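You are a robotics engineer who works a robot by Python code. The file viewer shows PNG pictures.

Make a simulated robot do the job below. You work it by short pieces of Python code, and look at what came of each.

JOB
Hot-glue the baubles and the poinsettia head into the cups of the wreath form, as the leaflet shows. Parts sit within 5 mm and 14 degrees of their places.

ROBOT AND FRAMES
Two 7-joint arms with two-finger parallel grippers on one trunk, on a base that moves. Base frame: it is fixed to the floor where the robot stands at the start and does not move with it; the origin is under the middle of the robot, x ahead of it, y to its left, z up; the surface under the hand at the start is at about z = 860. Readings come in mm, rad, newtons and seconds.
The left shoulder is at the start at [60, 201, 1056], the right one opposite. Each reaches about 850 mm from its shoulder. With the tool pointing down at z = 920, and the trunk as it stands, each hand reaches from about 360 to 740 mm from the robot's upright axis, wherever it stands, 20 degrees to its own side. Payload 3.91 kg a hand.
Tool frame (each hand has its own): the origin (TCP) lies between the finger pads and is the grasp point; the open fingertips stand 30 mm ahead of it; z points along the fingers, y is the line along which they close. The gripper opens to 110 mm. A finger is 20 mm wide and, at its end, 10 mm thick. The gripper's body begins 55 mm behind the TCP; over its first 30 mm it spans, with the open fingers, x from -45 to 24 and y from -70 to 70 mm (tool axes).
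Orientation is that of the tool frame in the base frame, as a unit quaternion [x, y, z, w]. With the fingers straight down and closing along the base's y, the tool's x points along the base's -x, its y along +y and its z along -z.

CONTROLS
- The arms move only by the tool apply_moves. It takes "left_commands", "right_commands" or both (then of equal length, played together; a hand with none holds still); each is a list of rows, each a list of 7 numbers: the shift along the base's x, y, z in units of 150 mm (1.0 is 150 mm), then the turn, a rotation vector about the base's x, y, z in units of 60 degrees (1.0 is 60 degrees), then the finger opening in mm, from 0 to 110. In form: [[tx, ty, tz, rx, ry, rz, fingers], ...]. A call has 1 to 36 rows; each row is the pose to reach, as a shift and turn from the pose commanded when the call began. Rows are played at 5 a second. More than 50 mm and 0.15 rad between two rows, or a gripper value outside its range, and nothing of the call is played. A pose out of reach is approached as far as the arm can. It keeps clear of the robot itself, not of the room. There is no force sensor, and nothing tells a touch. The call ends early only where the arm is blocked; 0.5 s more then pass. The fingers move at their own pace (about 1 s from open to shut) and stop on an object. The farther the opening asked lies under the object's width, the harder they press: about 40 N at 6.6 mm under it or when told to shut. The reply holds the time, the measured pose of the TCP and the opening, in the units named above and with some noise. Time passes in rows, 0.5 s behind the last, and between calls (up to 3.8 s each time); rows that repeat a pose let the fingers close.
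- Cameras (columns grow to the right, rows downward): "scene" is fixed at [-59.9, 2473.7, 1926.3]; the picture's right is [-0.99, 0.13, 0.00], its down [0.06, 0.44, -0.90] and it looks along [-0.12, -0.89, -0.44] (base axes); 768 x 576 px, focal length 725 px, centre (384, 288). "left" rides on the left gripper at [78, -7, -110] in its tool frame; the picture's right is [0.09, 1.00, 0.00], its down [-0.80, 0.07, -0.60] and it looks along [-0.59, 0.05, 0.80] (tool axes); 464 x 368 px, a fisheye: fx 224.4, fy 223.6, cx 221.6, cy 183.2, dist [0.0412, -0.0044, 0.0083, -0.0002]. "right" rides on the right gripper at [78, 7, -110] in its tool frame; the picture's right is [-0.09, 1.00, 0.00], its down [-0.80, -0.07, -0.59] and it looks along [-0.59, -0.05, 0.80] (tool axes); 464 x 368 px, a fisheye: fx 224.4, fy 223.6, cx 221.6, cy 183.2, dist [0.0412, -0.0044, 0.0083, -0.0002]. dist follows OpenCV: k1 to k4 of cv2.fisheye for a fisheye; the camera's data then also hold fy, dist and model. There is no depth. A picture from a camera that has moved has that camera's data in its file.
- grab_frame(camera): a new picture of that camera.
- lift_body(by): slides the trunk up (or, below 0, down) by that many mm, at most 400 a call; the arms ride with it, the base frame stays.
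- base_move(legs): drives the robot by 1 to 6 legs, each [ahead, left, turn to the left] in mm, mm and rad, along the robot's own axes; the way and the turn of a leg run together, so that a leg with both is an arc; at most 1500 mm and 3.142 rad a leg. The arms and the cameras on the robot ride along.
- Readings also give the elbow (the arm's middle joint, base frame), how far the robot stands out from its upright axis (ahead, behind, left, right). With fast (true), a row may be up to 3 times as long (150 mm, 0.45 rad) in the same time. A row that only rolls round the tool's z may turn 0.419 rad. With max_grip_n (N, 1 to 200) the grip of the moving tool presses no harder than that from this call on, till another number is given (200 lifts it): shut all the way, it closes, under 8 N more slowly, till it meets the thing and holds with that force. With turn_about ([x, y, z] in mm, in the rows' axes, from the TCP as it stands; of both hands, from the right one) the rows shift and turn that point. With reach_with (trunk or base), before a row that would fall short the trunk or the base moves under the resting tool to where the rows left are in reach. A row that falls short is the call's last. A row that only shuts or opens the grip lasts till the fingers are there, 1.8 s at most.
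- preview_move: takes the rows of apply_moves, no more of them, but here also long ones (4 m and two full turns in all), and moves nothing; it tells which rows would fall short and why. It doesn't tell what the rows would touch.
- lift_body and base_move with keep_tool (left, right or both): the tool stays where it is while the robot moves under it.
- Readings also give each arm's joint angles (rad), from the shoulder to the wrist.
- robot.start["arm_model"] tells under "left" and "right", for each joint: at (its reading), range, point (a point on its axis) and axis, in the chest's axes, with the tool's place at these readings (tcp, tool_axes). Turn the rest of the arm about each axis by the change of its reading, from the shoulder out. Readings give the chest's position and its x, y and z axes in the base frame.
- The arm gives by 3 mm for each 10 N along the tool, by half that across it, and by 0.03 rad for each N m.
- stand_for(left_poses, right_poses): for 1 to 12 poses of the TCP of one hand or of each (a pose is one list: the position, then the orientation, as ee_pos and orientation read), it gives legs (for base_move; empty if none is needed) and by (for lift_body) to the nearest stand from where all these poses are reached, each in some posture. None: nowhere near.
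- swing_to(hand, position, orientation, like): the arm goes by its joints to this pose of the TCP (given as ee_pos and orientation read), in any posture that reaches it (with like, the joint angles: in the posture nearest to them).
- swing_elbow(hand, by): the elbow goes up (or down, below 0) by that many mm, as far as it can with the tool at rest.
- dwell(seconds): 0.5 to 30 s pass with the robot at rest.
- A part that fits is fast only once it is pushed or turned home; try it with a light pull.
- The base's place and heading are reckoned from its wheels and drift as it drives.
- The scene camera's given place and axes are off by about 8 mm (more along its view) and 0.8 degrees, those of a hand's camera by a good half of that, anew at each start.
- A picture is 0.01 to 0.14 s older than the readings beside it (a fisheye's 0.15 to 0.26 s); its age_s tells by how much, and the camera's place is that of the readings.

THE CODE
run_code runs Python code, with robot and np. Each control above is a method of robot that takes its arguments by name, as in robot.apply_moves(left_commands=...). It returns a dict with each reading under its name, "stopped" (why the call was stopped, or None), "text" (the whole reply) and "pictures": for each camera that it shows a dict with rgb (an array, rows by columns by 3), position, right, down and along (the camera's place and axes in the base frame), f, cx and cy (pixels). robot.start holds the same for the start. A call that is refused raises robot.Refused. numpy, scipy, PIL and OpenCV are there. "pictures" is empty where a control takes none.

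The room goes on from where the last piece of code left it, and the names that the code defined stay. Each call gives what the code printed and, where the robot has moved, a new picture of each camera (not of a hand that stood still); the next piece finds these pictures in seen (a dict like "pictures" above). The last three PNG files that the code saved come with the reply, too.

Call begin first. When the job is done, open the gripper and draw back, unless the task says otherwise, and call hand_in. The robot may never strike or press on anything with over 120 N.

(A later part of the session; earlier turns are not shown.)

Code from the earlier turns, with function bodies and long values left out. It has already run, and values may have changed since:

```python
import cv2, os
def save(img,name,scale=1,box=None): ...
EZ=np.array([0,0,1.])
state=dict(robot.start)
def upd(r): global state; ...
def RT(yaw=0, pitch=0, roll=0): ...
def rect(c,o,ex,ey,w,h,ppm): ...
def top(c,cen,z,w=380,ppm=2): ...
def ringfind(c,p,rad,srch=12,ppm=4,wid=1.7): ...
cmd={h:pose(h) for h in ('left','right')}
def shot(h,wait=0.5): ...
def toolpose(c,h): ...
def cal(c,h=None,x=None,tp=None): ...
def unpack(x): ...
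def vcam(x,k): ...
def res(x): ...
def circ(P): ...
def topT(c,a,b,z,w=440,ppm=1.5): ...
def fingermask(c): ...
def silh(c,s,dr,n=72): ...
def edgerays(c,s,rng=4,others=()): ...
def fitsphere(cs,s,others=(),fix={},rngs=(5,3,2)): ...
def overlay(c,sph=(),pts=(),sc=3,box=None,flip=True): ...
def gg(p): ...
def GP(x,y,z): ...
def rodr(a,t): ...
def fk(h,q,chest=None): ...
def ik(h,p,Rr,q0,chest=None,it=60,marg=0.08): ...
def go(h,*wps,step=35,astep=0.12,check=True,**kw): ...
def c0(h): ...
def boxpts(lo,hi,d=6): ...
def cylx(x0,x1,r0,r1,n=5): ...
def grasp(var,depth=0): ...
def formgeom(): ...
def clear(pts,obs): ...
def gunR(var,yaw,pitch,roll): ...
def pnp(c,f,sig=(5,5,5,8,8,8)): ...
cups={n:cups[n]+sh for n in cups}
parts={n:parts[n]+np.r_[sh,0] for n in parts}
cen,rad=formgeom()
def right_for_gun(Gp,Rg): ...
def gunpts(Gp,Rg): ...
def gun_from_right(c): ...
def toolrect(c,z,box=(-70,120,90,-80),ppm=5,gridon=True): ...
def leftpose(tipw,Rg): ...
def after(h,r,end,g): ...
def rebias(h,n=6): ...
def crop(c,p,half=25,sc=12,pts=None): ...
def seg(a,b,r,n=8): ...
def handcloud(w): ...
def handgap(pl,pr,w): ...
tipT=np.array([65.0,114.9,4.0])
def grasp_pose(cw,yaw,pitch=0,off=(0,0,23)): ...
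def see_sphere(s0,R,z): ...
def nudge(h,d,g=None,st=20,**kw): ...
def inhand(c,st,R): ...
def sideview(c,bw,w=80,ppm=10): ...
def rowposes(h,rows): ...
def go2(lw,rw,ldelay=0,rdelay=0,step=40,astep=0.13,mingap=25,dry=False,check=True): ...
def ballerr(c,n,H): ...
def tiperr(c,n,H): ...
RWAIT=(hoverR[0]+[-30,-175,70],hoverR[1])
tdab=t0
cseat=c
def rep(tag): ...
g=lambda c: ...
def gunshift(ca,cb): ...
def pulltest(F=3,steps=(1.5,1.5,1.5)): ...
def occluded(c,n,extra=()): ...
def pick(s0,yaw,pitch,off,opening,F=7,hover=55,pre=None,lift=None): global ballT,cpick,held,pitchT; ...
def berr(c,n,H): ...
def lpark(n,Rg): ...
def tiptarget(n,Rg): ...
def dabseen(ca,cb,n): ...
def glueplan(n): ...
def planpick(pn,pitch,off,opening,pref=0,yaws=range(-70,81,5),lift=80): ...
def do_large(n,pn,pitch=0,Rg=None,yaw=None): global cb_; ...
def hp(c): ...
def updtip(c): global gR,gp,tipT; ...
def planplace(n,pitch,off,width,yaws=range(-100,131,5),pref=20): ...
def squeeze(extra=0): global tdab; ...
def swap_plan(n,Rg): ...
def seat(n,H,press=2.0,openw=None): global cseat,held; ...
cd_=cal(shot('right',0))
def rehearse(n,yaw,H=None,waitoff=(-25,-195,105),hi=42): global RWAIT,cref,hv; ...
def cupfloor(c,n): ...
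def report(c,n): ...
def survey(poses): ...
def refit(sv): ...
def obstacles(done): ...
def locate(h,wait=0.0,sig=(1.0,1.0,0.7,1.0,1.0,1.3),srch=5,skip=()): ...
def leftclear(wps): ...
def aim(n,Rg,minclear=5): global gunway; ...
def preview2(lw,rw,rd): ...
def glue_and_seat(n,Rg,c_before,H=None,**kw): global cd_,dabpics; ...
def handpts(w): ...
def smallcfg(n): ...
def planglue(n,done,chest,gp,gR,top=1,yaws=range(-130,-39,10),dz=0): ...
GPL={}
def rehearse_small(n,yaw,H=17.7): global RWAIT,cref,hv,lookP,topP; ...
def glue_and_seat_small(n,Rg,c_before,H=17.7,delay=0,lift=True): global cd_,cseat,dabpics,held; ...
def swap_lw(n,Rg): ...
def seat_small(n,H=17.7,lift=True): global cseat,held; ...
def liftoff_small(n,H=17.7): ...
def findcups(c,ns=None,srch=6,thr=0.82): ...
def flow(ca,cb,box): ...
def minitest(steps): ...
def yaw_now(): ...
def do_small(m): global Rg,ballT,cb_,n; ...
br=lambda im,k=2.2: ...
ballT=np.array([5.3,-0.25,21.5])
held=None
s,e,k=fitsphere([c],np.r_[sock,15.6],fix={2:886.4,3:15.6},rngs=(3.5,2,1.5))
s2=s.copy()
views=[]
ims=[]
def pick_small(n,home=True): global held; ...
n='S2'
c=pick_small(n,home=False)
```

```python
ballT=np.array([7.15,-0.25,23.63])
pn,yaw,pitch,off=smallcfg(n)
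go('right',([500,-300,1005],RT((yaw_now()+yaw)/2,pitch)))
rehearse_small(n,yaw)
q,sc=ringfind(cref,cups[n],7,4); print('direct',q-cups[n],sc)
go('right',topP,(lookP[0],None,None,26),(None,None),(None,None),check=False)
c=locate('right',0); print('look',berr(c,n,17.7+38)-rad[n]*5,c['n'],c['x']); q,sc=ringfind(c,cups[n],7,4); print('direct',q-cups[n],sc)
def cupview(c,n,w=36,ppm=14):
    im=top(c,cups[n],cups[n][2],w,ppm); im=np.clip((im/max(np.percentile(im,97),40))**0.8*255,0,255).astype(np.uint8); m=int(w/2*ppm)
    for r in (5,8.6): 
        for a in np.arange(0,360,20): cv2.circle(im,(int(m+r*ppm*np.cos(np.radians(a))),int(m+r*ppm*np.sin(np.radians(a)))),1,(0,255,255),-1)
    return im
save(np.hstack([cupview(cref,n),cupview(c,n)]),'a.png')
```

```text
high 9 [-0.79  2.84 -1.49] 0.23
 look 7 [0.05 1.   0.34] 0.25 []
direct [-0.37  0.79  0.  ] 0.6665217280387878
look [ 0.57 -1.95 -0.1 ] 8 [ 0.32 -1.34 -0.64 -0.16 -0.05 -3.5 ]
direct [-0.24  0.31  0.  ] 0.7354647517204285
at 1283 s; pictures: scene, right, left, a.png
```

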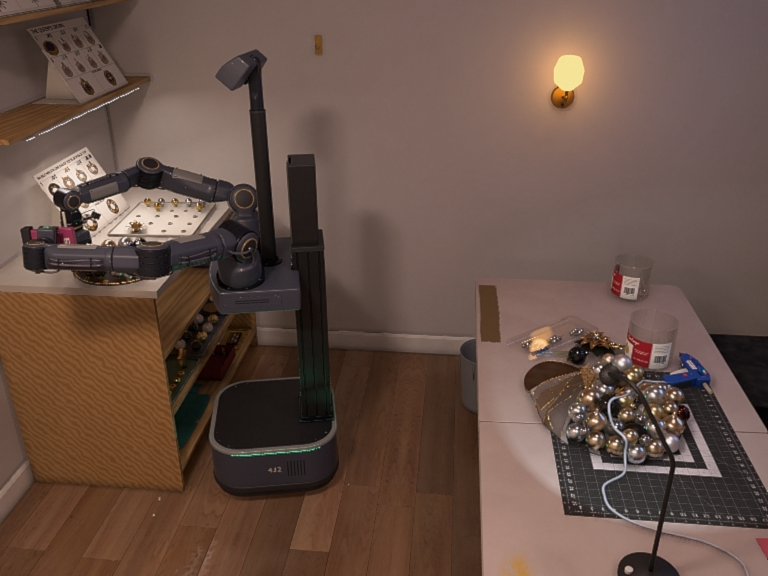

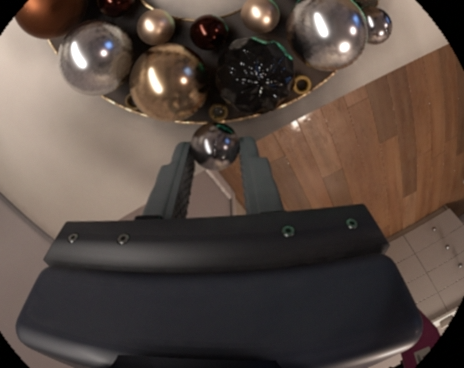

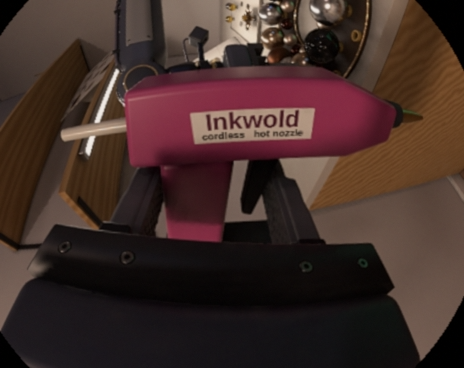

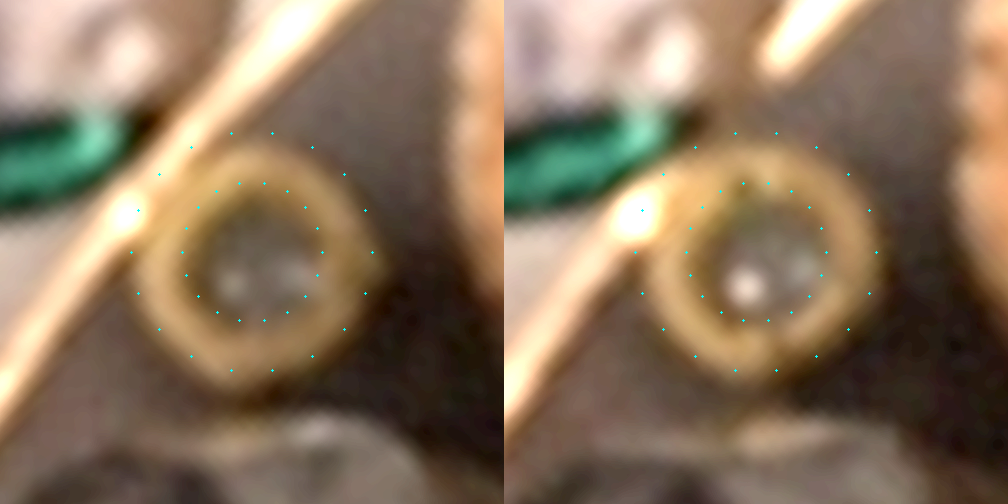

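```python
bias=np.array([-0.3,0.4,0]); H=17.7
def approach(pH,o,full=True):
    w=[(pH+o*3.5+[0,0,17],None),(pH+[0,0,5],None,None,12)] if full else [(pH+o*1.5+[0,0,10],None),(pH+[0,0,5],None)]
    go('right',*w,(pH,None,None,5),(None,None),(None,None),check=False)
def herr(c,n,dz): return berr(c,n,17.7+dz)-bias
o=rad[n]; e=herr(c,n,38)-o*5
pH=cmd['right'][0]-o*5-[0,0,29]-e*0.6
for i in range(3):
    t0=state['time_s']; approach(pH,o); c=locate('right',0); e=herr(c,n,9); print(i,'hover',e,c['n'],round(c['e'],2),round(state['time_s']-t0,1), 'raw',c['raw'][0]-pH)
    c=locate('right',0.5); e2=herr(c,n,9); print('   again',e2)
    pH=pH-(e+e2)/2*0.8
    go('right',(cmd['right'][0]+o*3+[0,0,17],None,None,12),topP,check=False); go('right',(lookP[0],None,None,26),(None,None),(None,None),check=False)
    c=locate('right',0); print('   look',herr(c,n,38)-o*5)
```

```text
0 hover [ 1.1  -0.24  0.82] 7 0.26 1.3 raw [1.08 0.88 0.35]
   again [ 1.08 -0.44  0.37]
   look [ 1.65 -1.   -1.28]
1 hover [ 0.47  0.41 -0.24] 7 0.27 1.3 raw [ 1.08  1.76 -0.86]
   again [0.36 0.4  0.16]
   look [ 1.72 -0.71 -0.8 ]
2 hover [-0.04  0.49 -0.91] 7 0.29 1.3 raw [ 1.04  1.31 -1.82]
   again [-0.04  0.16 -1.33]
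   look [-0.86 -1.83  0.38]
at 1295 s; pictures: scene
```

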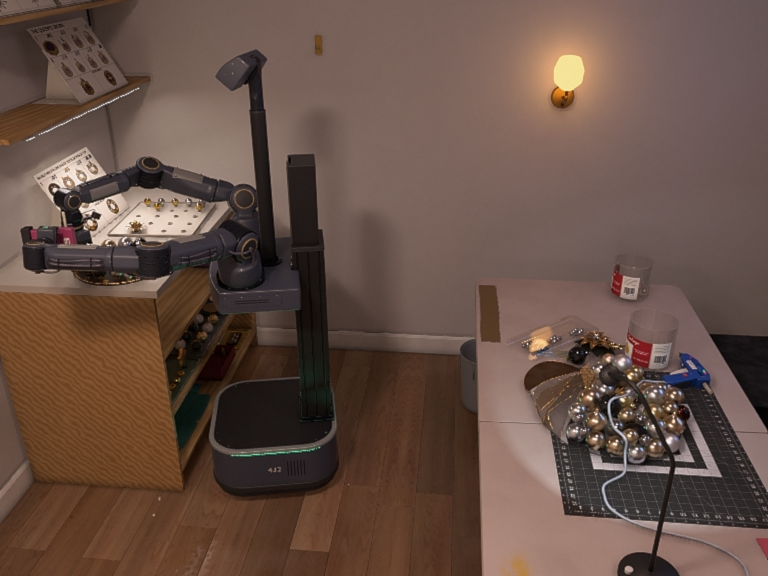

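```python
pH[2]-=0.6
approach(pH,o); c=locate('right',0); e=herr(c,n,9); print('hover',e)
if np.linalg.norm(e[:2])<0.7:
    p=cmd['right'][0]-[0,0,e[2]*0.7]
    go('right',(p+[0,0,-3.5],None),(None,None),(None,None),check=False); c=locate('right',0); e=herr(c,n,5.5); print('5.5',e)
    if np.linalg.norm(e[:2])<0.9:
        go('right',(p+[0,0,-7.5],None,None,2),(None,None),(None,None),check=False); c=locate('right',0.5); e=herr(c,n,1.5); print('1.5',e,inhand(c,ballT,held))
        go('right',(p+[0,0,0],None,None,4),check=False)
save(overlay(c,[np.r_[c['tp'][0]+c['tp'][1].apply(ballT),15.6]],sc=3,box=(70,20,370,220)),'a.png')
```

```text
hover [-1.35 -0.09 -0.58]
at 1296 s; pictures: scene, right, a.png
```

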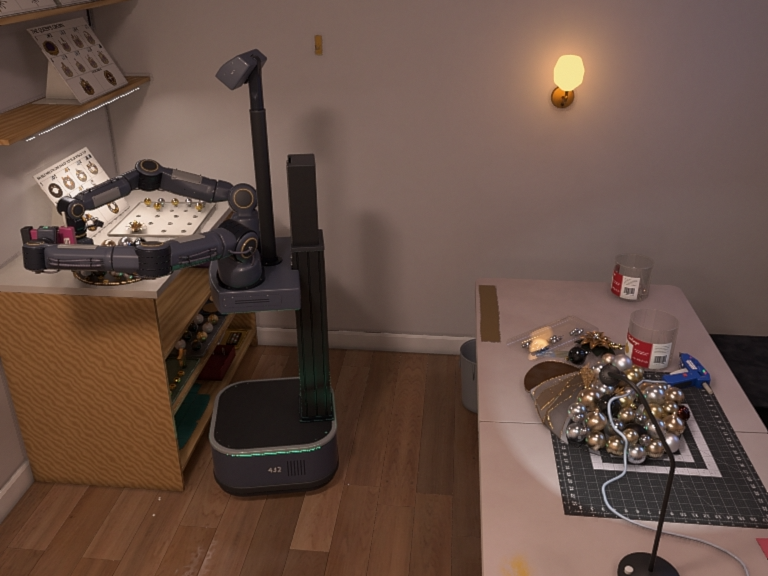

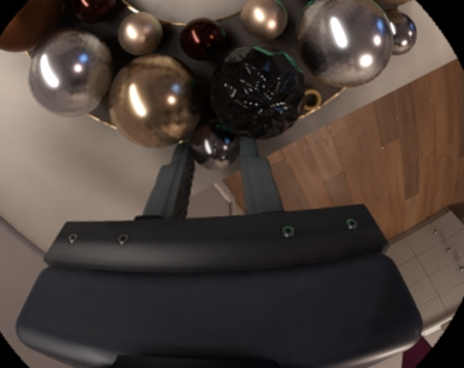

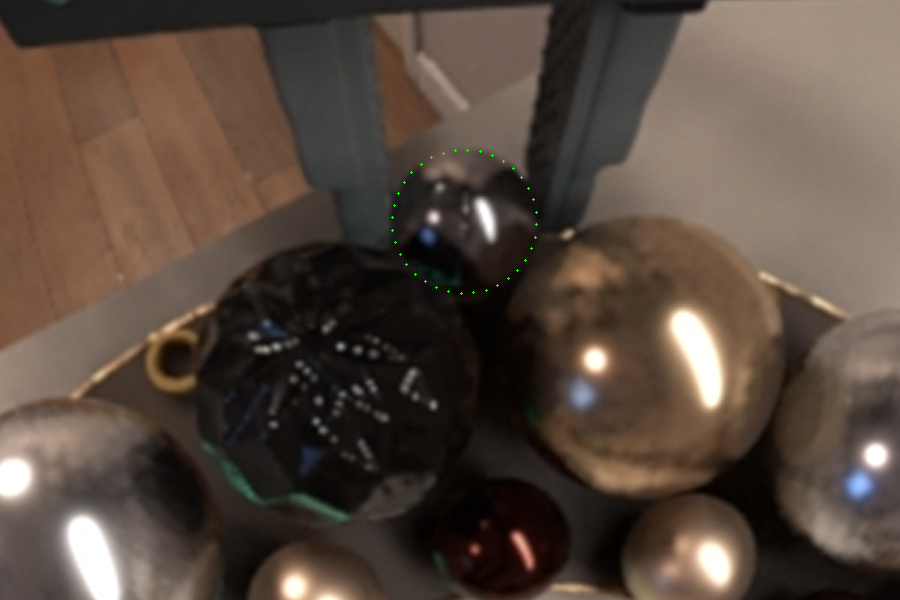

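```python
def meas(tag):
    c=locate('right',0); e=herr(c,n,9); print(tag,e,'minus cmd',e-(cmd['right'][0]-pH),'raw',c['raw'][0]-cmd['right'][0], 'rot',(c['raw'][1]*cmd['right'][1].inv()).as_rotvec()*1000); return e
meas('now')
for i in range(3):
    go('right',(None,None),(None,None),(None,None),check=False); meas('zero')
for i in range(6):
    go('right',(cmd['right'][0]+[0,0,3 if i%2==0 else -3],None),(None,None),(None,None),check=False); meas('up' if i%2==0 else 'dn')
for d in ([1,0,0],[0.5,0,0],[-0.5,0,0],[0,0.7,0],[0,-0.7,0],[0,-0.7,0],[0,0.7,0]):
    go('right',(cmd['right'][0]+d,None),(None,None),(None,None),check=False); meas(str(d))
```

```text
now [-1.33 -0.11 -0.62] minus cmd [-1.33 -0.11 -0.62] raw [-0.9   1.98 -1.67] rot [ 0.61  1.32 -0.27]
zero [-1.25 -0.14 -0.02] minus cmd [-1.25 -0.14 -0.02] raw [-0.79  2.04 -1.25] rot [ 0.79  1.2  -0.3 ]
zero [-1.28 -0.1  -0.03] minus cmd [-1.28 -0.1  -0.03] raw [-0.8   2.04 -1.26] rot [ 0.73  1.25 -0.25]
zero [-1.27 -0.12  0.03] minus cmd [-1.27 -0.12  0.03] raw [-0.8   2.04 -1.26] rot [ 0.73  1.26 -0.27]
up [-1.07  0.01  3.51] minus cmd [-1.07  0.01  0.51] raw [0.29 2.31 0.02] rot [ 0.24  1.2  -0.81]
dn [-1.25 -0.87  0.15] minus cmd [-1.25 -0.87  0.15] raw [-0.32  0.86 -0.71] rot [ 0.11  1.57 -0.41]
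up [-1.13 -0.71  2.64] minus cmd [-1.13 -0.71 -0.36] raw [ 0.14  1.18 -0.1 ] rot [ 0.85  2.02 -0.65]
dn [-1.06 -0.44  0.14] minus cmd [-1.06 -0.44  0.14] raw [-1.17  1.01 -0.56] rot [ 0.12  0.69 -1.46]
up [-0.97 -0.39  2.6 ] minus cmd [-0.97 -0.39 -0.4 ] raw [-0.37  1.53 -0.38] rot [ 0.58  1.44 -1.1 ]
dn [-0.91 -0.18 -0.29] minus cmd [-0.91 -0.18 -0.29] raw [ 0.02  0.53 -1.23] rot [-0.19  0.73 -1.27]
[1, 0, 0] [ 0.07 -0.97 -0.21] minus cmd [-0.93 -0.97 -0.21] raw [-0.32  1.25 -0.14] rot [ 1.33  1.52 -0.44]
[0.5, 0, 0] [ 0.1   0.33 -0.18] minus cmd [-1.4   0.33 -0.18] raw [-0.6   0.91 -0.05] rot [-0.65  0.59 -0.73]
[-0.5, 0, 0] [ 0.03 -0.72 -0.25] minus cmd [-0.97 -0.72 -0.25] raw [-0.1   0.07 -0.35] rot [ 0.4   1.64 -0.92]
[0, 0.7, 0] [ 0.28  0.66 -0.18] minus cmd [-0.72 -0.04 -0.18] raw [ 0.44  1.77 -0.78] rot [-0.2   0.59 -0.5 ]
[0, -0.7, 0] [ 0.15 -0.37 -0.06] minus cmd [-0.85 -0.37 -0.06] raw [0.17 1.48 0.2 ] rot [-0.23  1.09 -1.14]
[0, -0.7, 0] [-0.05 -1.22 -1.07] minus cmd [-1.05 -0.52 -1.07] raw [-0.87  0.79 -1.42] rot [ 0.57  1.27 -0.78]
[0, 0.7, 0] [ 0.23 -1.11  0.12] minus cmd [-0.77 -1.11  0.12] raw [ 0.52  0.76 -0.37] rot [ 0.05  2.48 -0.32]
at 1308 s; pictures: scene
```

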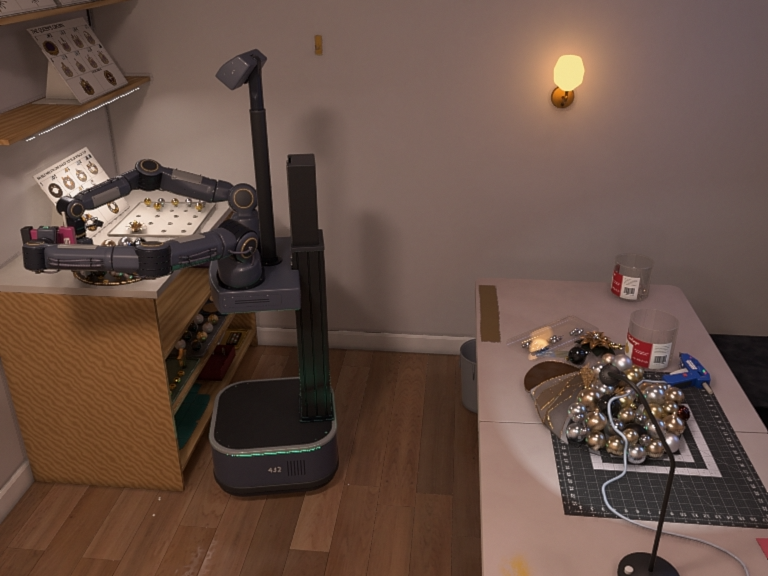

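```python
def settle(n,dz,tol=0.65,tries=3,first=None):
    for i in range(tries+1):
        c=locate('right',0); e=herr(c,n,dz); print('  at',dz,c['n'],e,round(state['time_s']-tdab,1)); assert np.linalg.norm(e)<6
        if np.linalg.norm(e[:2])<tol+0.12*i or i==tries: return c,e
        go('right',(cmd['right'][0]-e*[0.75,0.75,0.6],None),(None,None),(None,None),check=False)
go('right',(cmd['right'][0]+[-0.1,0.6,-2.5],None),(None,None),(None,None),check=False)
c,e=settle(n,6.5)
if np.linalg.norm(e[:2])<0.9:
    p=cmd['right'][0]-[0,0,e[2]*0.7]
    go('right',(p+[0,0,-5.2],None,None,2.7),(None,None),(None,None),check=False); c=locate('right',0.5); e=herr(c,n,1.3); print('1.3',e,inhand(c,ballT,held))
    go('right',(p+[0,0,2],None,None,4),check=False)
    c=locate('right',0.5); print(herr(c,n,8.5),inhand(c,ballT,held))
```

```text
at 6.5 7 [ 0.44  0.21 -0.28] 90.1
1.3 [ 0.24  0.15 -0.42] (array([ 6.58, -0.42, 23.63]), np.float64(0.2088575085162354), 35)
[ 0.33  0.6  -0.1 ] (array([ 6.79,  0.09, 23.63]), np.float64(0.1924952107332345), 37)
at 1311 s; pictures: scene
```

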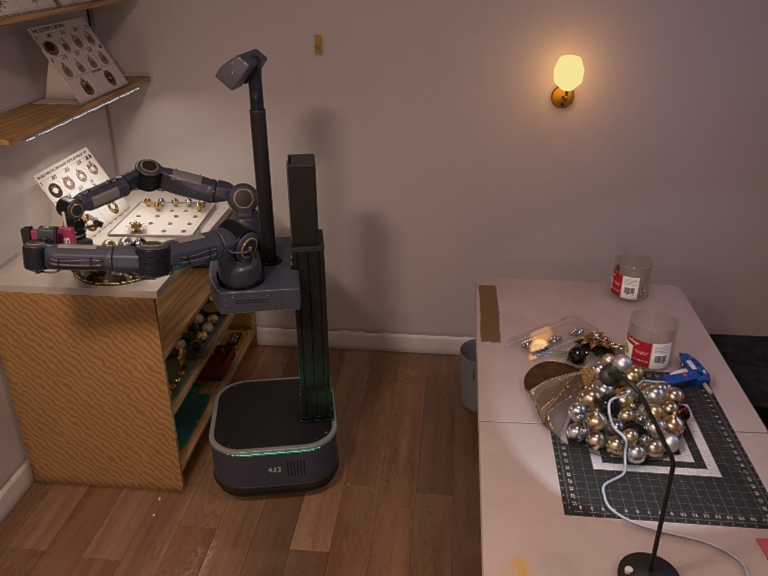

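```python
def seat_small(n,H=17.7,lift=True):
    global held,cseat
    o=rad[n]; e=herr(cd_,n,38)-o*5; print(' look',cd_['n'],e,round(state['time_s']-tdab,1)); assert np.linalg.norm(e)<6
    pH=cmd['right'][0]-o*5-[0,0,31.3]-e*0.7
    go('right',(pH+o*3.5+[0,0,18],None),(pH+o*0.4+[0,0,5],None,None,14),(pH,None,None,5.2),(None,None),(None,None),check=False)
    for attempt in range(2):
        c,e=settle(n,6.7,tries=3 if attempt==0 else 2)
        p=cmd['right'][0]-[0,0,e[2]*0.7]-e*[0.3,0.3,0]
        go('right',(p+[0,0,-6.7-1.3],None,None,3.2),(None,None),(None,None),check=False); ts=state['time_s']-tdab
        c=locate('right',0); e=herr(c,n,0); ih=inhand(c,ballT,held); print(' seated at',round(ts,1),c['n'],e,'inhand',ih,ballT); cseat=c
        if e[2]<1.5: break
        go('right',(p,None),(None,None),(None,None),check=False)
    else: raise RuntimeError('not down')
    if e[2]<-0.7 or e[2]>0.8:
        nudge('right',[0,0,-1.2],check=False); c=locate('right',0.5); print(' pressed more',herr(c,n,0))
    else: nudge('right',[0,0,-0.5],check=False)
    upd(robot.dwell(seconds=3))
    nudge('right',[0,0,1.0],check=False)
    go('right',(None,None,38),(None,None,38),check=False); print(' released',round(state['time_s']-tdab,1)); held=None
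    go('left',(None,None,0),max_grip_n=7,check=False)
    if lift: return liftoff_small(n,H)

def glue_and_seat_small(n,Rg,c_before,H=17.7,lift=True,mind=4):
    global dabpics,cd_,held,cseat
    o=rad[n]; lw=swap_lw(n,Rg); rw=[topP,(lookP[0],None,None,26),(None,None),(None,None)]
    for rd in range(0,8):
        k,gaps=go2(lw,rw,rdelay=rd,step=48,dry=True)
        if gaps.min()>45: break
    assert gaps.min()>45,gaps
    t=preview2(lw,rw,rd); assert 'every row is in reach' in t,t
    w1,w2,ims=squeeze(0); dabpics=[c_before]+ims
    go2(lw,rw,rdelay=rd,step=48,check=False)
    cd_=locate('right',0); b0,b1=cupfloor(cref,n),cupfloor(cd_,n); print(' squeeze',w1,w2,'cup floor',np.round(b0,2),np.round(b1,2))
    if b1[0]-b0[0]<mind: raise RuntimeError('no dab seen')
    return seat_small(n,H,lift)

go('right',(cmd['right'][0]+o*3+[0,0,17],None,None,12),topP,RWAIT,check=False)
c=cal(shot('right')); print(inhand(c,ballT,held))
Rg=gunR('A',*GPL[n]); cb_=aim(n,Rg)
```

```text
(array([ 6.69, -0.78, 23.63]), np.float64(0.3895604448023855), 40)
 gun path clear 11.4
 tip 25 5 [-1.34 -1.2   0.57] 0.26 [-0.29  0.01 -0.45] [-2.69 -0.92 -1.73  2.73]
 tip 6 4 [0.11 1.2  0.3 ] 0.26 [-0.02  0.21 -0.02] 
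 tip 0 4 [ 0.22 -0.65  0.84] 0.28 [-0.24  0.25  0.16]
at 1320 s; pictures: scene, right, left
```

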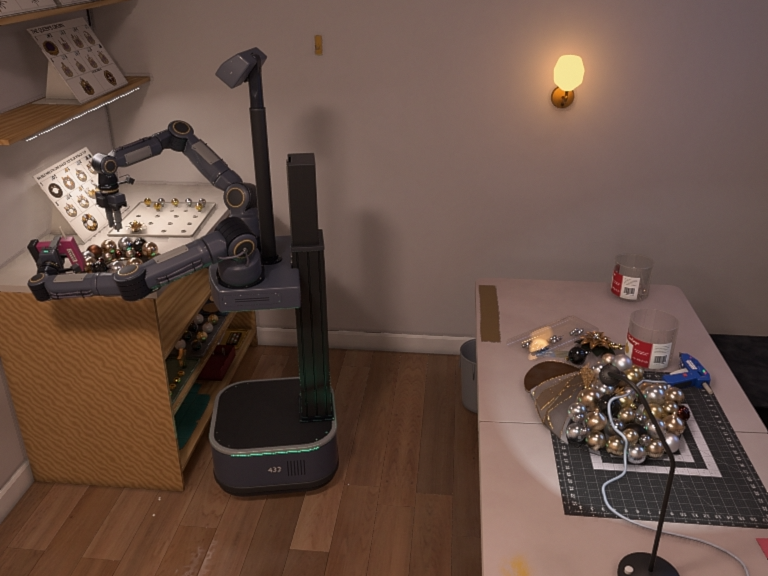

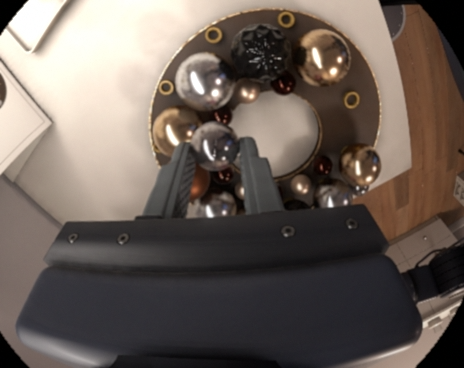

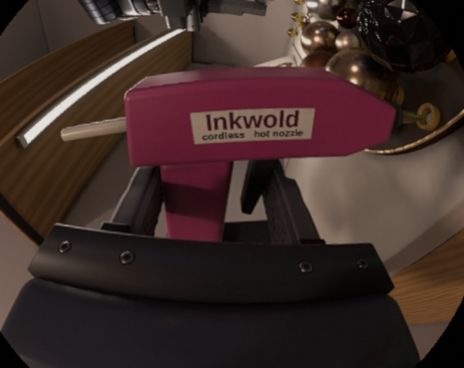

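```python
c=glue_and_seat_small(n,Rg,cb_,mind=-99); report(c,n)
```

```text
squeeze 52.9 56.7 cup floor [21.5   0.67] [23.77  0.71]
 look 7 [-1.53 -0.33  1.13] 5.1
  at 6.7 7 [ 0.72 -0.38 -0.36] 6.8
  at 6.7 7 [ 0.78 -0.23  0.61] 7.5
  at 6.7 7 [-0.24  0.08 -0.65] 8.2
 seated at 9.3 7 [ 0.57 -0.15 -0.37] inhand (array([ 6.79, -0.7 , 23.63]), np.float64(0.3166097190468946), 31) [ 7.15 -0.25 23.63]
 released 14.0
 final offset [-0.14  0.33] 0.24 53 | form 9 [ 0.74 -0.67 -0.81]
at 1337 s; pictures: scene, right, left, a.png
```

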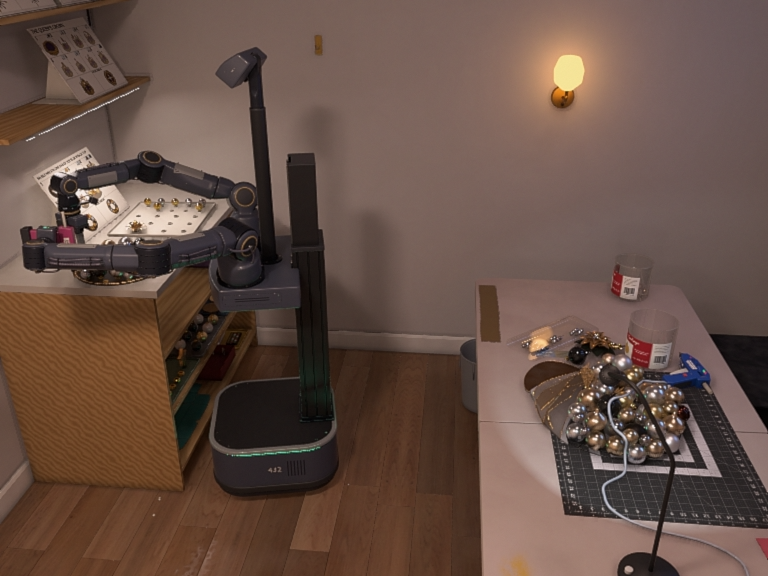

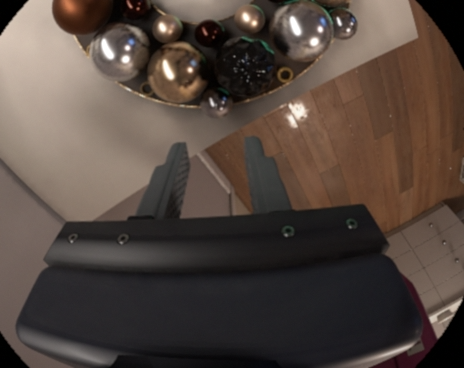

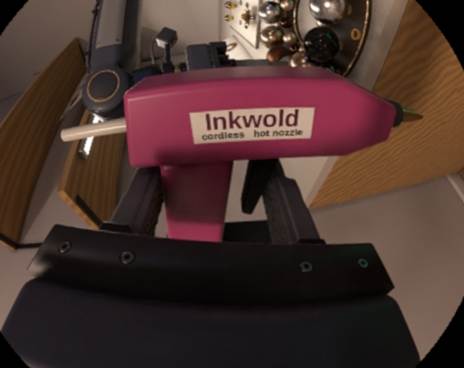

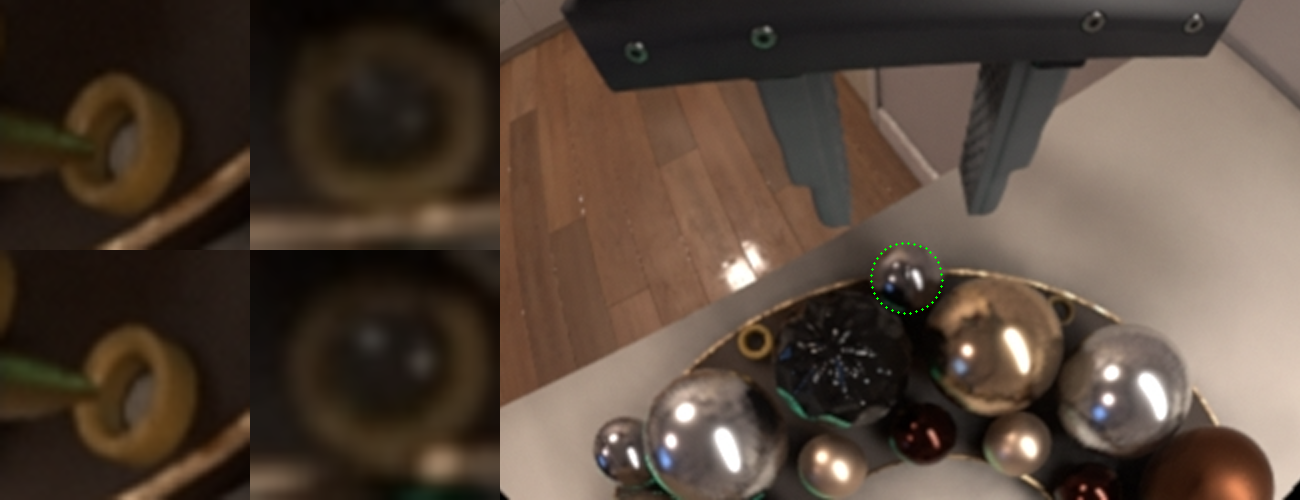

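```python
def dry_small(n):
    global bias,drypics
    o=rad[n]; bias=np.zeros(3)
    q1,s1=ringfind(cref,cups[n],7,4)
    go('right',topP,(lookP[0],None,None,26),(None,None),(None,None),check=False)
    c=locate('right',0.5); q2,s2_=ringfind(c,cups[n],7,4); print(' direct',q1-cups[n],round(s1,2),q2-cups[n],round(s2_,2)); drypics=[cref,c]
    ok=[q-cups[n] for q,s in ((q1,s1),(q2,s2_)) if s>0.6 and np.linalg.norm(q-cups[n])<2]
    if ok: bias=np.mean(ok,0)*(0.75 if len(ok)>1 else 0.5)
    e=herr(c,n,38)-o*5; pH=cmd['right'][0]-o*5-[0,0,31.3]-e*0.7
    go('right',(pH+o*3.5+[0,0,18],None),(pH+o*0.4+[0,0,5],None,None,14),(pH,None,None,5.2),(None,None),(None,None),check=False)
    c,e=settle(n,6.7,tries=4,tol=0.55); p=cmd['right'][0]-[0,0,e[2]*0.7]
    go('right',(p+[0,0,-5.4],None,None,2.8),(None,None),(None,None),check=False); c=locate('right',0.5); e=herr(c,n,1.3); print(' dry 1.3',e,inhand(c,ballT,held)); drypics.append(c)
    go('right',(p+[0,0,2],None,None,4),(p+o*3+[0,0,19],None,None,12),topP,RWAIT,check=False)
    return e
def prep_small(m):
    global n,cb_,Rg,ballT
    n=m; pn,yaw,pitch,off=smallcfg(n)
    c=pick_small(n); ih,e,k=inhand(c,ballT,15.6)
    if e<0.25: ballT[0]=0.5*(ballT[0]+ih[0])
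    go('right',([500,-300,1005],RT((yaw_now()+yaw)/2,pitch)))
    rehearse_small(n,yaw); e=dry_small(n)
    save(np.hstack([cupview(drypics[0],n,30,12),cupview(drypics[1],n,30,12),cv2.resize(overlay(drypics[2],[np.r_[drypics[2]['tp'][0]+drypics[2]['tp'][1].apply(ballT),15.6]],sc=2,box=(100,40,340,220)),(480,360))]),'a.png')
    return e
e=prep_small('S4')
```

```text
pick -35 11.0 [ 1.45  0.54  0.65  1.11 -0.54  1.32 -0.24]
 seen [-0.53 -0.76  0.  ] 0.1 70
 before close [ 5.99  0.4  24.33] 3 0.12 71
 closed 30.8 [ 5.81 -0.5  24.28] 0.11 41
 in hand (array([ 6.08, -0.14, 24.3 ]), np.float64(0.13165587613699437), 41) 30.8
 high 10 [-0.84  1.68  0.96] 0.28
 look 10 [ 0.4   0.13 -1.05] 0.29 ['S4']
 direct [-0.05  0.12  0.  ] 0.84 [-0.37  0.39  0.  ] 0.86
  at 6.7 8 [-0.08  0.03  0.07] 49.5
 dry 1.3 [ 0.6  -0.61  0.04] (array([ 6.18, -0.12, 24.3 ]), np.float64(0.15559452670975205), 41)
at 1374 s; pictures: scene, right, left, a.png
```

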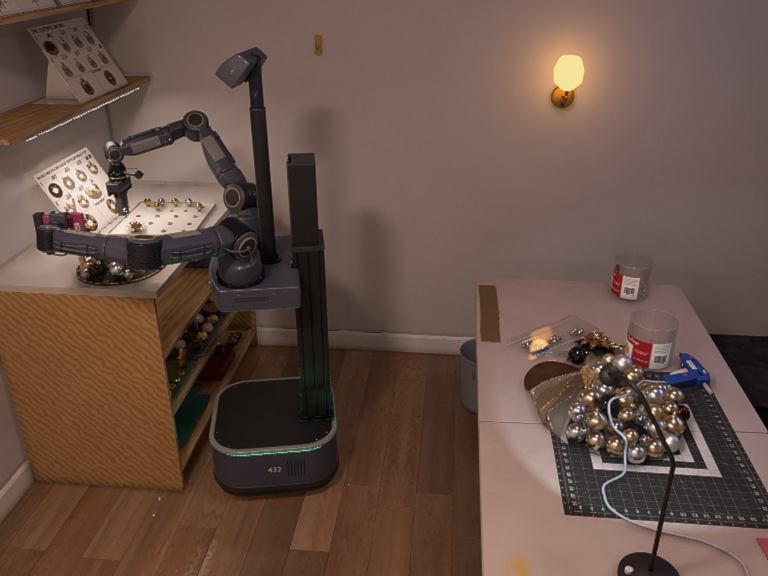

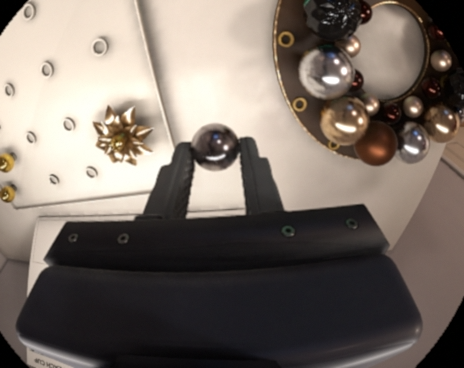

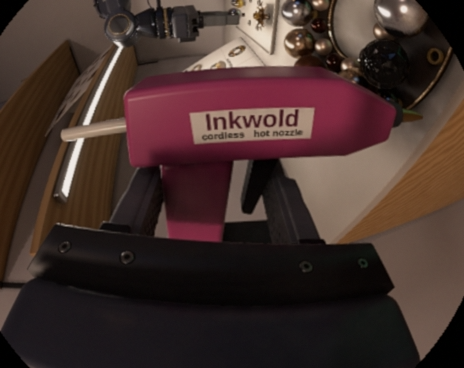

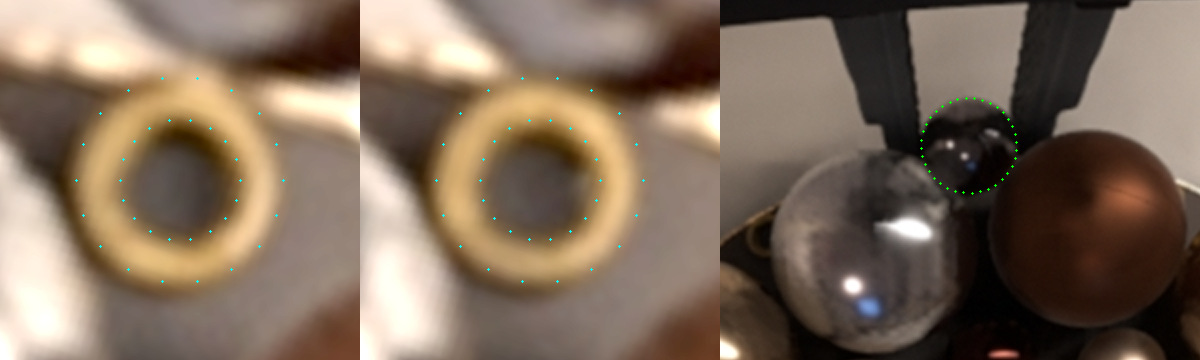

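```python
def fin_small():
    global Rg,cb_
    Rg=gunR('A',*GPL[n]); cb_=aim(n,Rg); c=glue_and_seat_small(n,Rg,cb_); report(c,n)
fin_small()
```

```text
gun path clear 13.5
 tip 25 1 [-1.23 -0.32  0.45] 0.11 [-1.2   0.29 -0.17] [-2.73 -0.86 -1.68  2.53]
 tip 6 2 [-0.19  0.29  1.28] 0.2 [-0.13 -0.12 -0.31] 
 tip 0 2 [-0.46 -0.15 -0.32] 0.19 [-1.66 -0.64 -0.18] 
 squeeze 52.9 56.6 cup floor [25.73  0.84] [41.5   0.85]
 look 10 [ 0.84 -0.49 -2.31] 5.4
  at 6.7 8 [0.6  0.55 0.19] 6.6
  at 6.7 8 [0.45 0.36 0.7 ] 7.3
 seated at 8.4 8 [-0.06 -0.11 -0.52] inhand (array([ 6.04, -0.35, 24.3 ]), np.float64(0.11350802599567444), 40) [ 5.99 -0.2  24.3 ]
 released 13.2
 final offset [-1.42  0.28] 0.12 51 | form 9 [-0.76 -1.3  -0.67]
at 1397 s; pictures: scene, right, a.png
```

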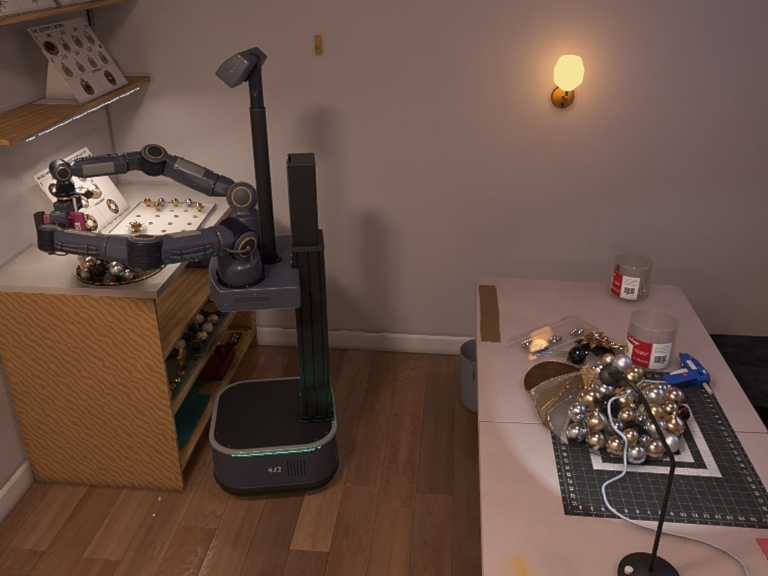

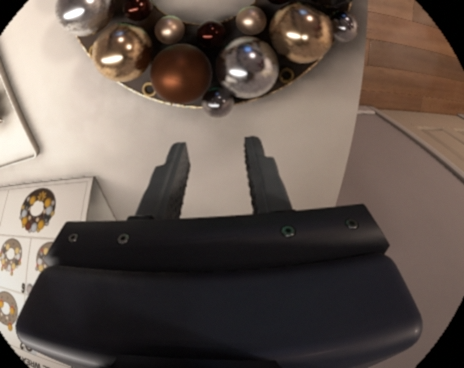

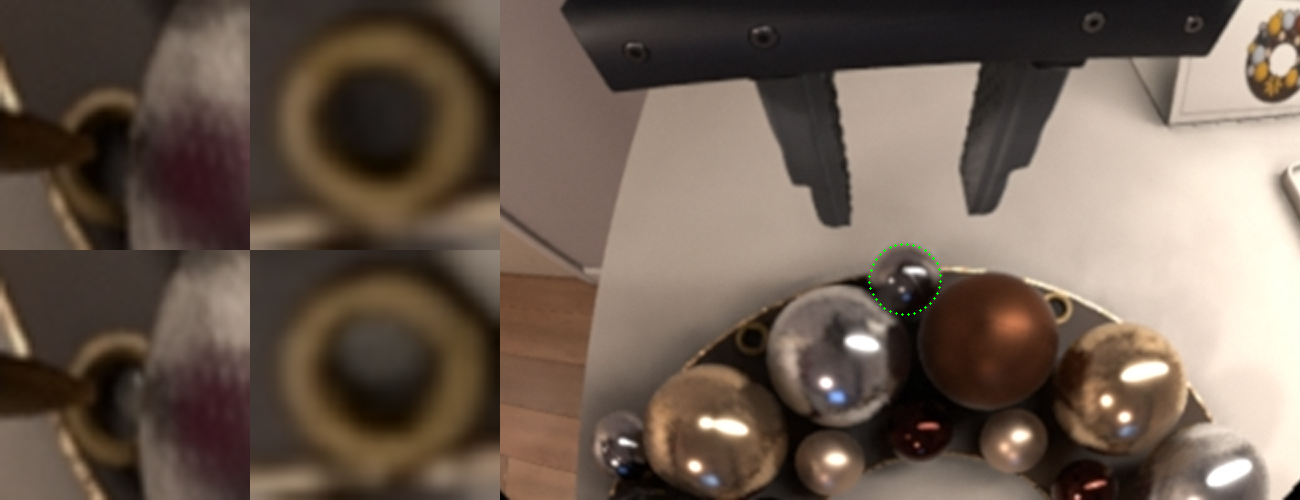

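```python
e=prep_small('S6')
```

```text
pick 0 29.1 [ 1.35  0.7   0.82  0.91 -0.75  1.46 -0.73]
 seen [0.29 0.85 0.  ] 0.1 70
 before close [ 6.47 -0.17 24.43] 1 0.11 72
 closed 30.7 [ 6.07 -0.44 23.97] 0.12 41
 in hand (array([ 6.16, -0.29, 24.2 ]), np.float64(0.10415358058299873), 41) 30.7
 high 9 [ 0.41  3.98 -2.31] 0.26
 look 9 [ 0.17  0.7  -0.32] 0.28 ['S6']
 direct [ 0.05 -0.08  0.  ] 0.81 [ 0.07 -0.23  0.  ] 0.76
  at 6.7 7 [-0.08  0.36  0.12] 45.4
 dry 1.3 [0.99 0.17 0.18] (array([ 5.88, -0.21, 24.2 ]), np.float64(0.16641484177004084), 40)
at 1430 s; pictures: scene, right, left, a.png
```

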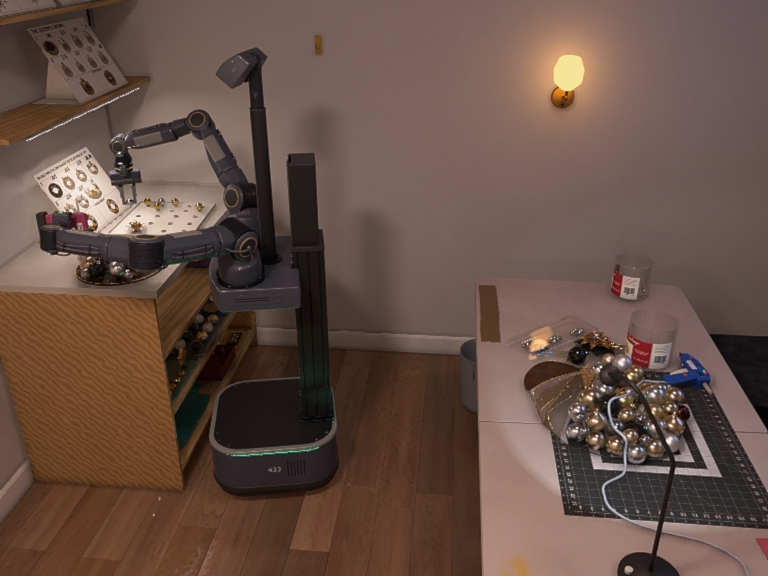

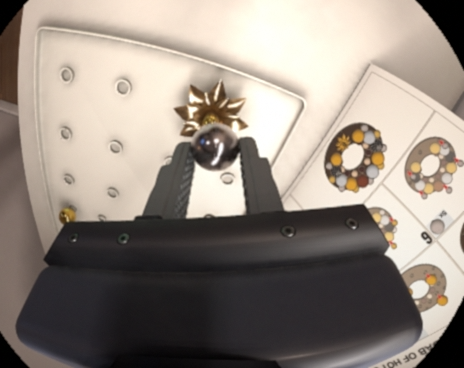

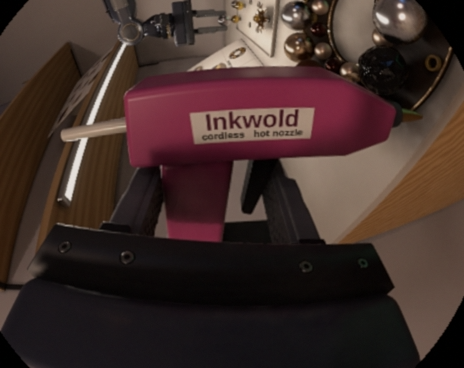

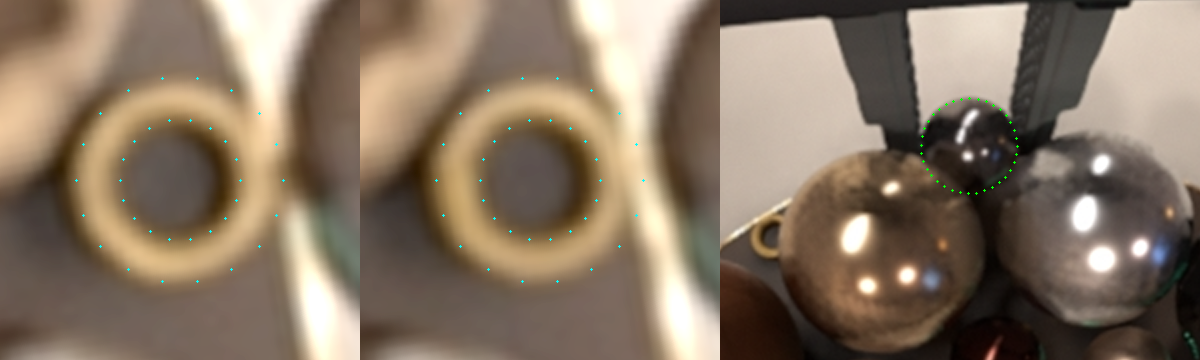

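```python
fin_small()
```

```text
gun path clear 12.8
 tip 25 1 [0.11 1.05 1.78] 0.37 [ 0.46 -0.17  0.22] [-3.06 -0.67 -1.69  1.67]
 tip 6 2 [-0.48  1.09 -0.36] 0.27 [0.22 0.43 0.02] 
 tip 0 2 [-0.81 -0.28  0.34] 0.26 [ 0.52  0.23 -0.21] 
 tip 0 2 [ 0.84 -0.04 -0.03] 0.15 [ 0.18  0.07 -0.01] 
 tip 0 2 [ 0.08  0.24 -0.64] 0.17 [-0.17  0.04 -0.34] 
Traceback (most recent call last):
  File "code118", line 1, in <module>
    fin_small()
    ~~~~~~~~~^^
  File "code116", line 3, in fin_small
    Rg=gunR('A',*GPL[n]); cb_=aim(n,Rg); c=glue_and_seat_small(n,Rg,cb_); report(c,n)
                                           ~~~~~~~~~~~~~~~~~~~^^^^^^^^^^
  File "code113", line 29, in glue_and_seat_small
    assert gaps.min()>45,gaps
           ^^^^^^^^^^^^^
AssertionError: [ 55.  48.  38.  70. 111. 154. 197. 187. 178. 171. 166. 205. 208. 208. 208.]
at 1438 s; pictures: scene, left
```

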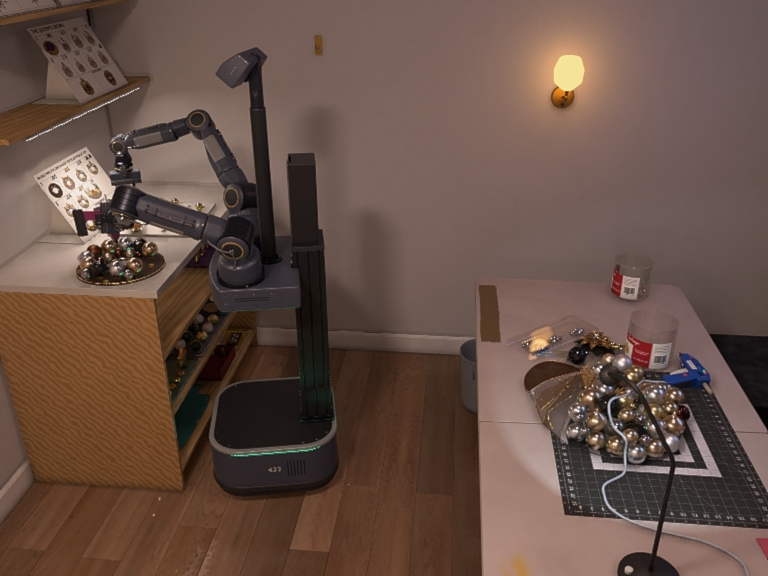

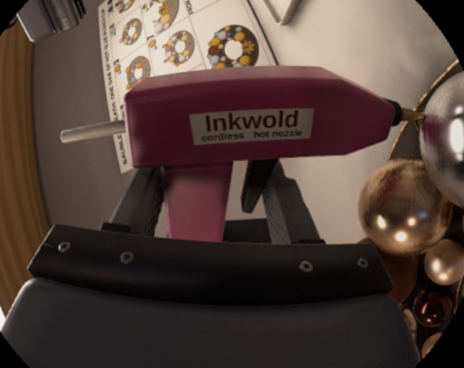

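```python
def widen():
    lw=swap_lw(n,Rg); rw=[topP,(lookP[0],None,None,26),(None,None),(None,None)]
    for i in range(3):
        k,gaps=go2(lw,rw,rdelay=7,step=48,dry=True)
        if gaps.min()>48: return i
        nudge('right',[0,-25,0])
    return i
print(widen()); cb_=locate('left',0.5); print(cb_['tp'][0]+cb_['tp'][1].apply(tipT)-tiptarget(n,Rg))
def fin_small():
    global Rg,cb_
    Rg=gunR('A',*GPL[n]); cb_=aim(n,Rg)
    if widen():
        cb_=locate('left',0.5); e=cb_['tp'][0]+cb_['tp'][1].apply(tipT)-tiptarget(n,Rg); print(' tip after widen',e); assert np.linalg.norm(e)<1.8
    c=glue_and_seat_small(n,Rg,cb_); report(c,n)
```

```text
1
[ 0.08  0.27 -0.59]
at 1440 s; pictures: scene, right
```

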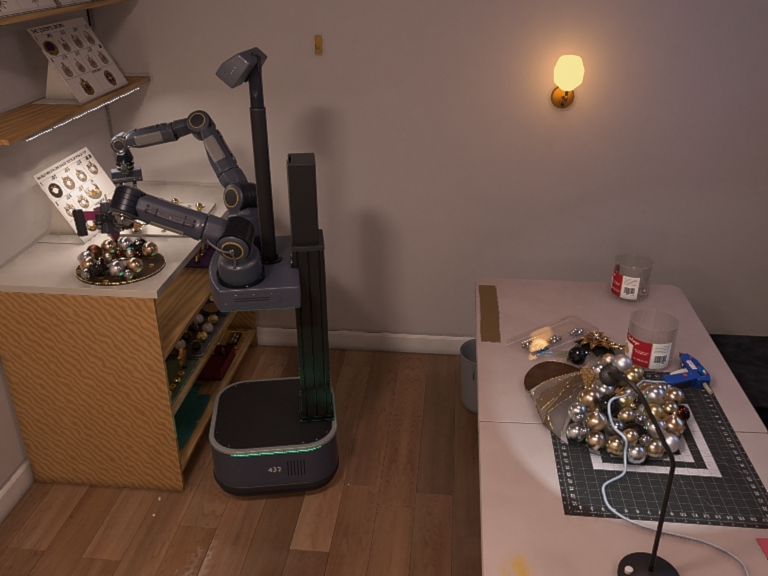

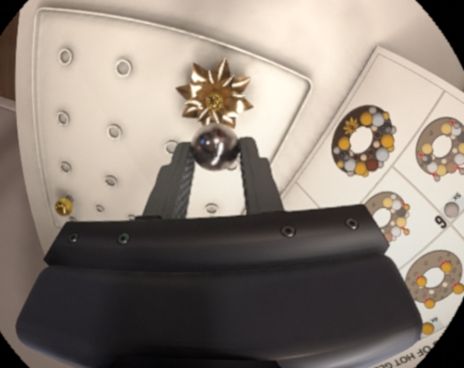

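```python
poinviews=[cal(shot('right',0))]
c=glue_and_seat_small(n,Rg,cb_); report(c,n)
```

```text
squeeze 52.6 56.6 cup floor [44.48  0.81] [74.6   0.81]
 look 9 [-3.05  0.65  2.01] 5.4
  at 6.7 7 [ 0.45 -0.41  0.53] 6.5
 seated at 7.6 7 [ 0.63  0.3  -0.68] inhand (array([ 6. , -0.3, 24.2]), np.float64(0.13187270869681988), 41) [ 6.21 -0.2  24.2 ]
 released 12.2
 final offset [0.73 0.02] 0.18 60 | form 9 [-1.28  0.18 -0.75]
at 1456 s; pictures: scene, right, left, a.png
```

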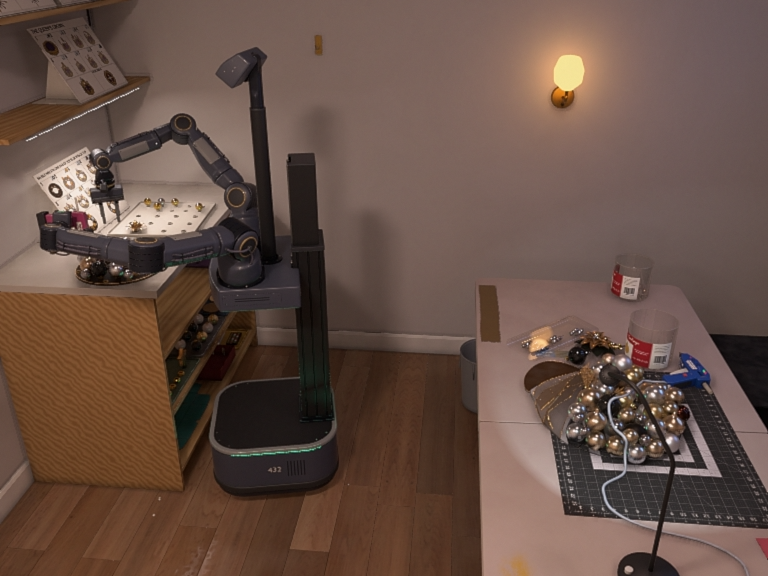

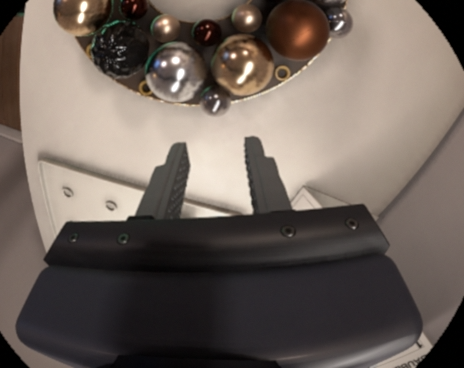

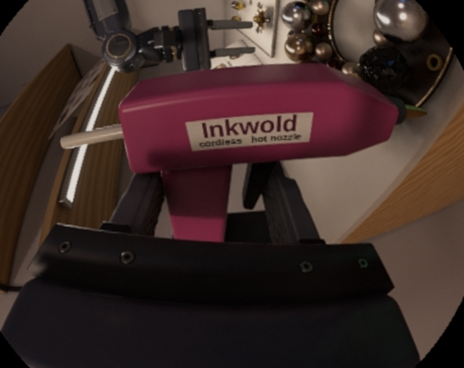

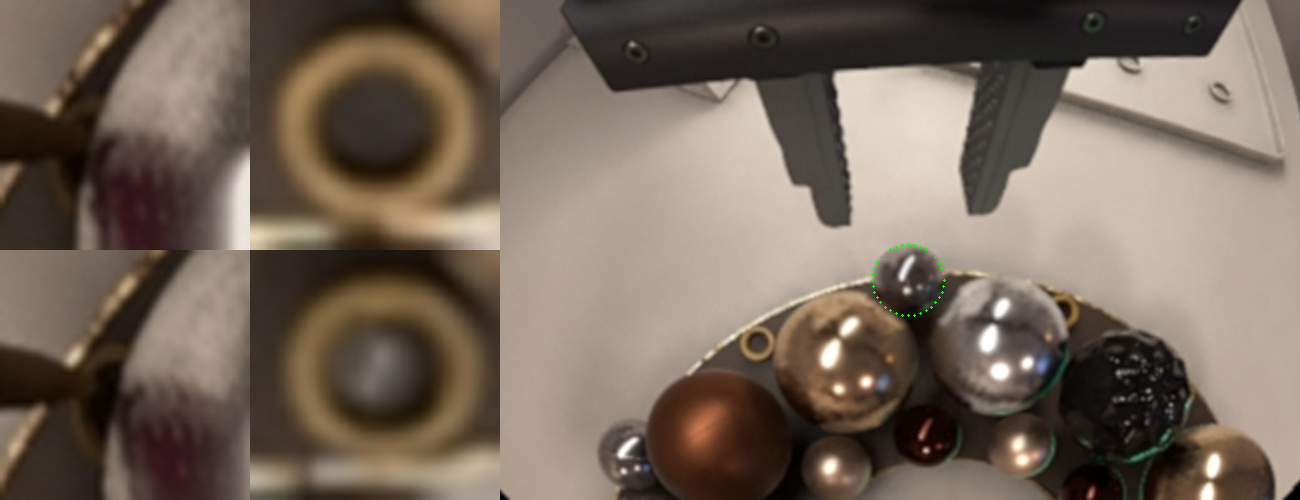

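```python
t0=tipT.copy(); c=shot('left',0.5); x=updtip(c); print(x,t0,tipT,state['left_grip_width'])
save(np.hstack([cv2.resize(cb_['rgb'][40:280,40:464],None,fx=1.6,fy=1.6),cv2.resize(c['rgb'][40:280,40:464],None,fx=1.6,fy=1.6)]),'a.png')
```

```text
[-4.57 -1.21 -4.05  0.45] [ 59.93 115.89   2.34] [ 59.91 114.58  -0.05] 56.6
at 1456 s; pictures: scene, a.png
```

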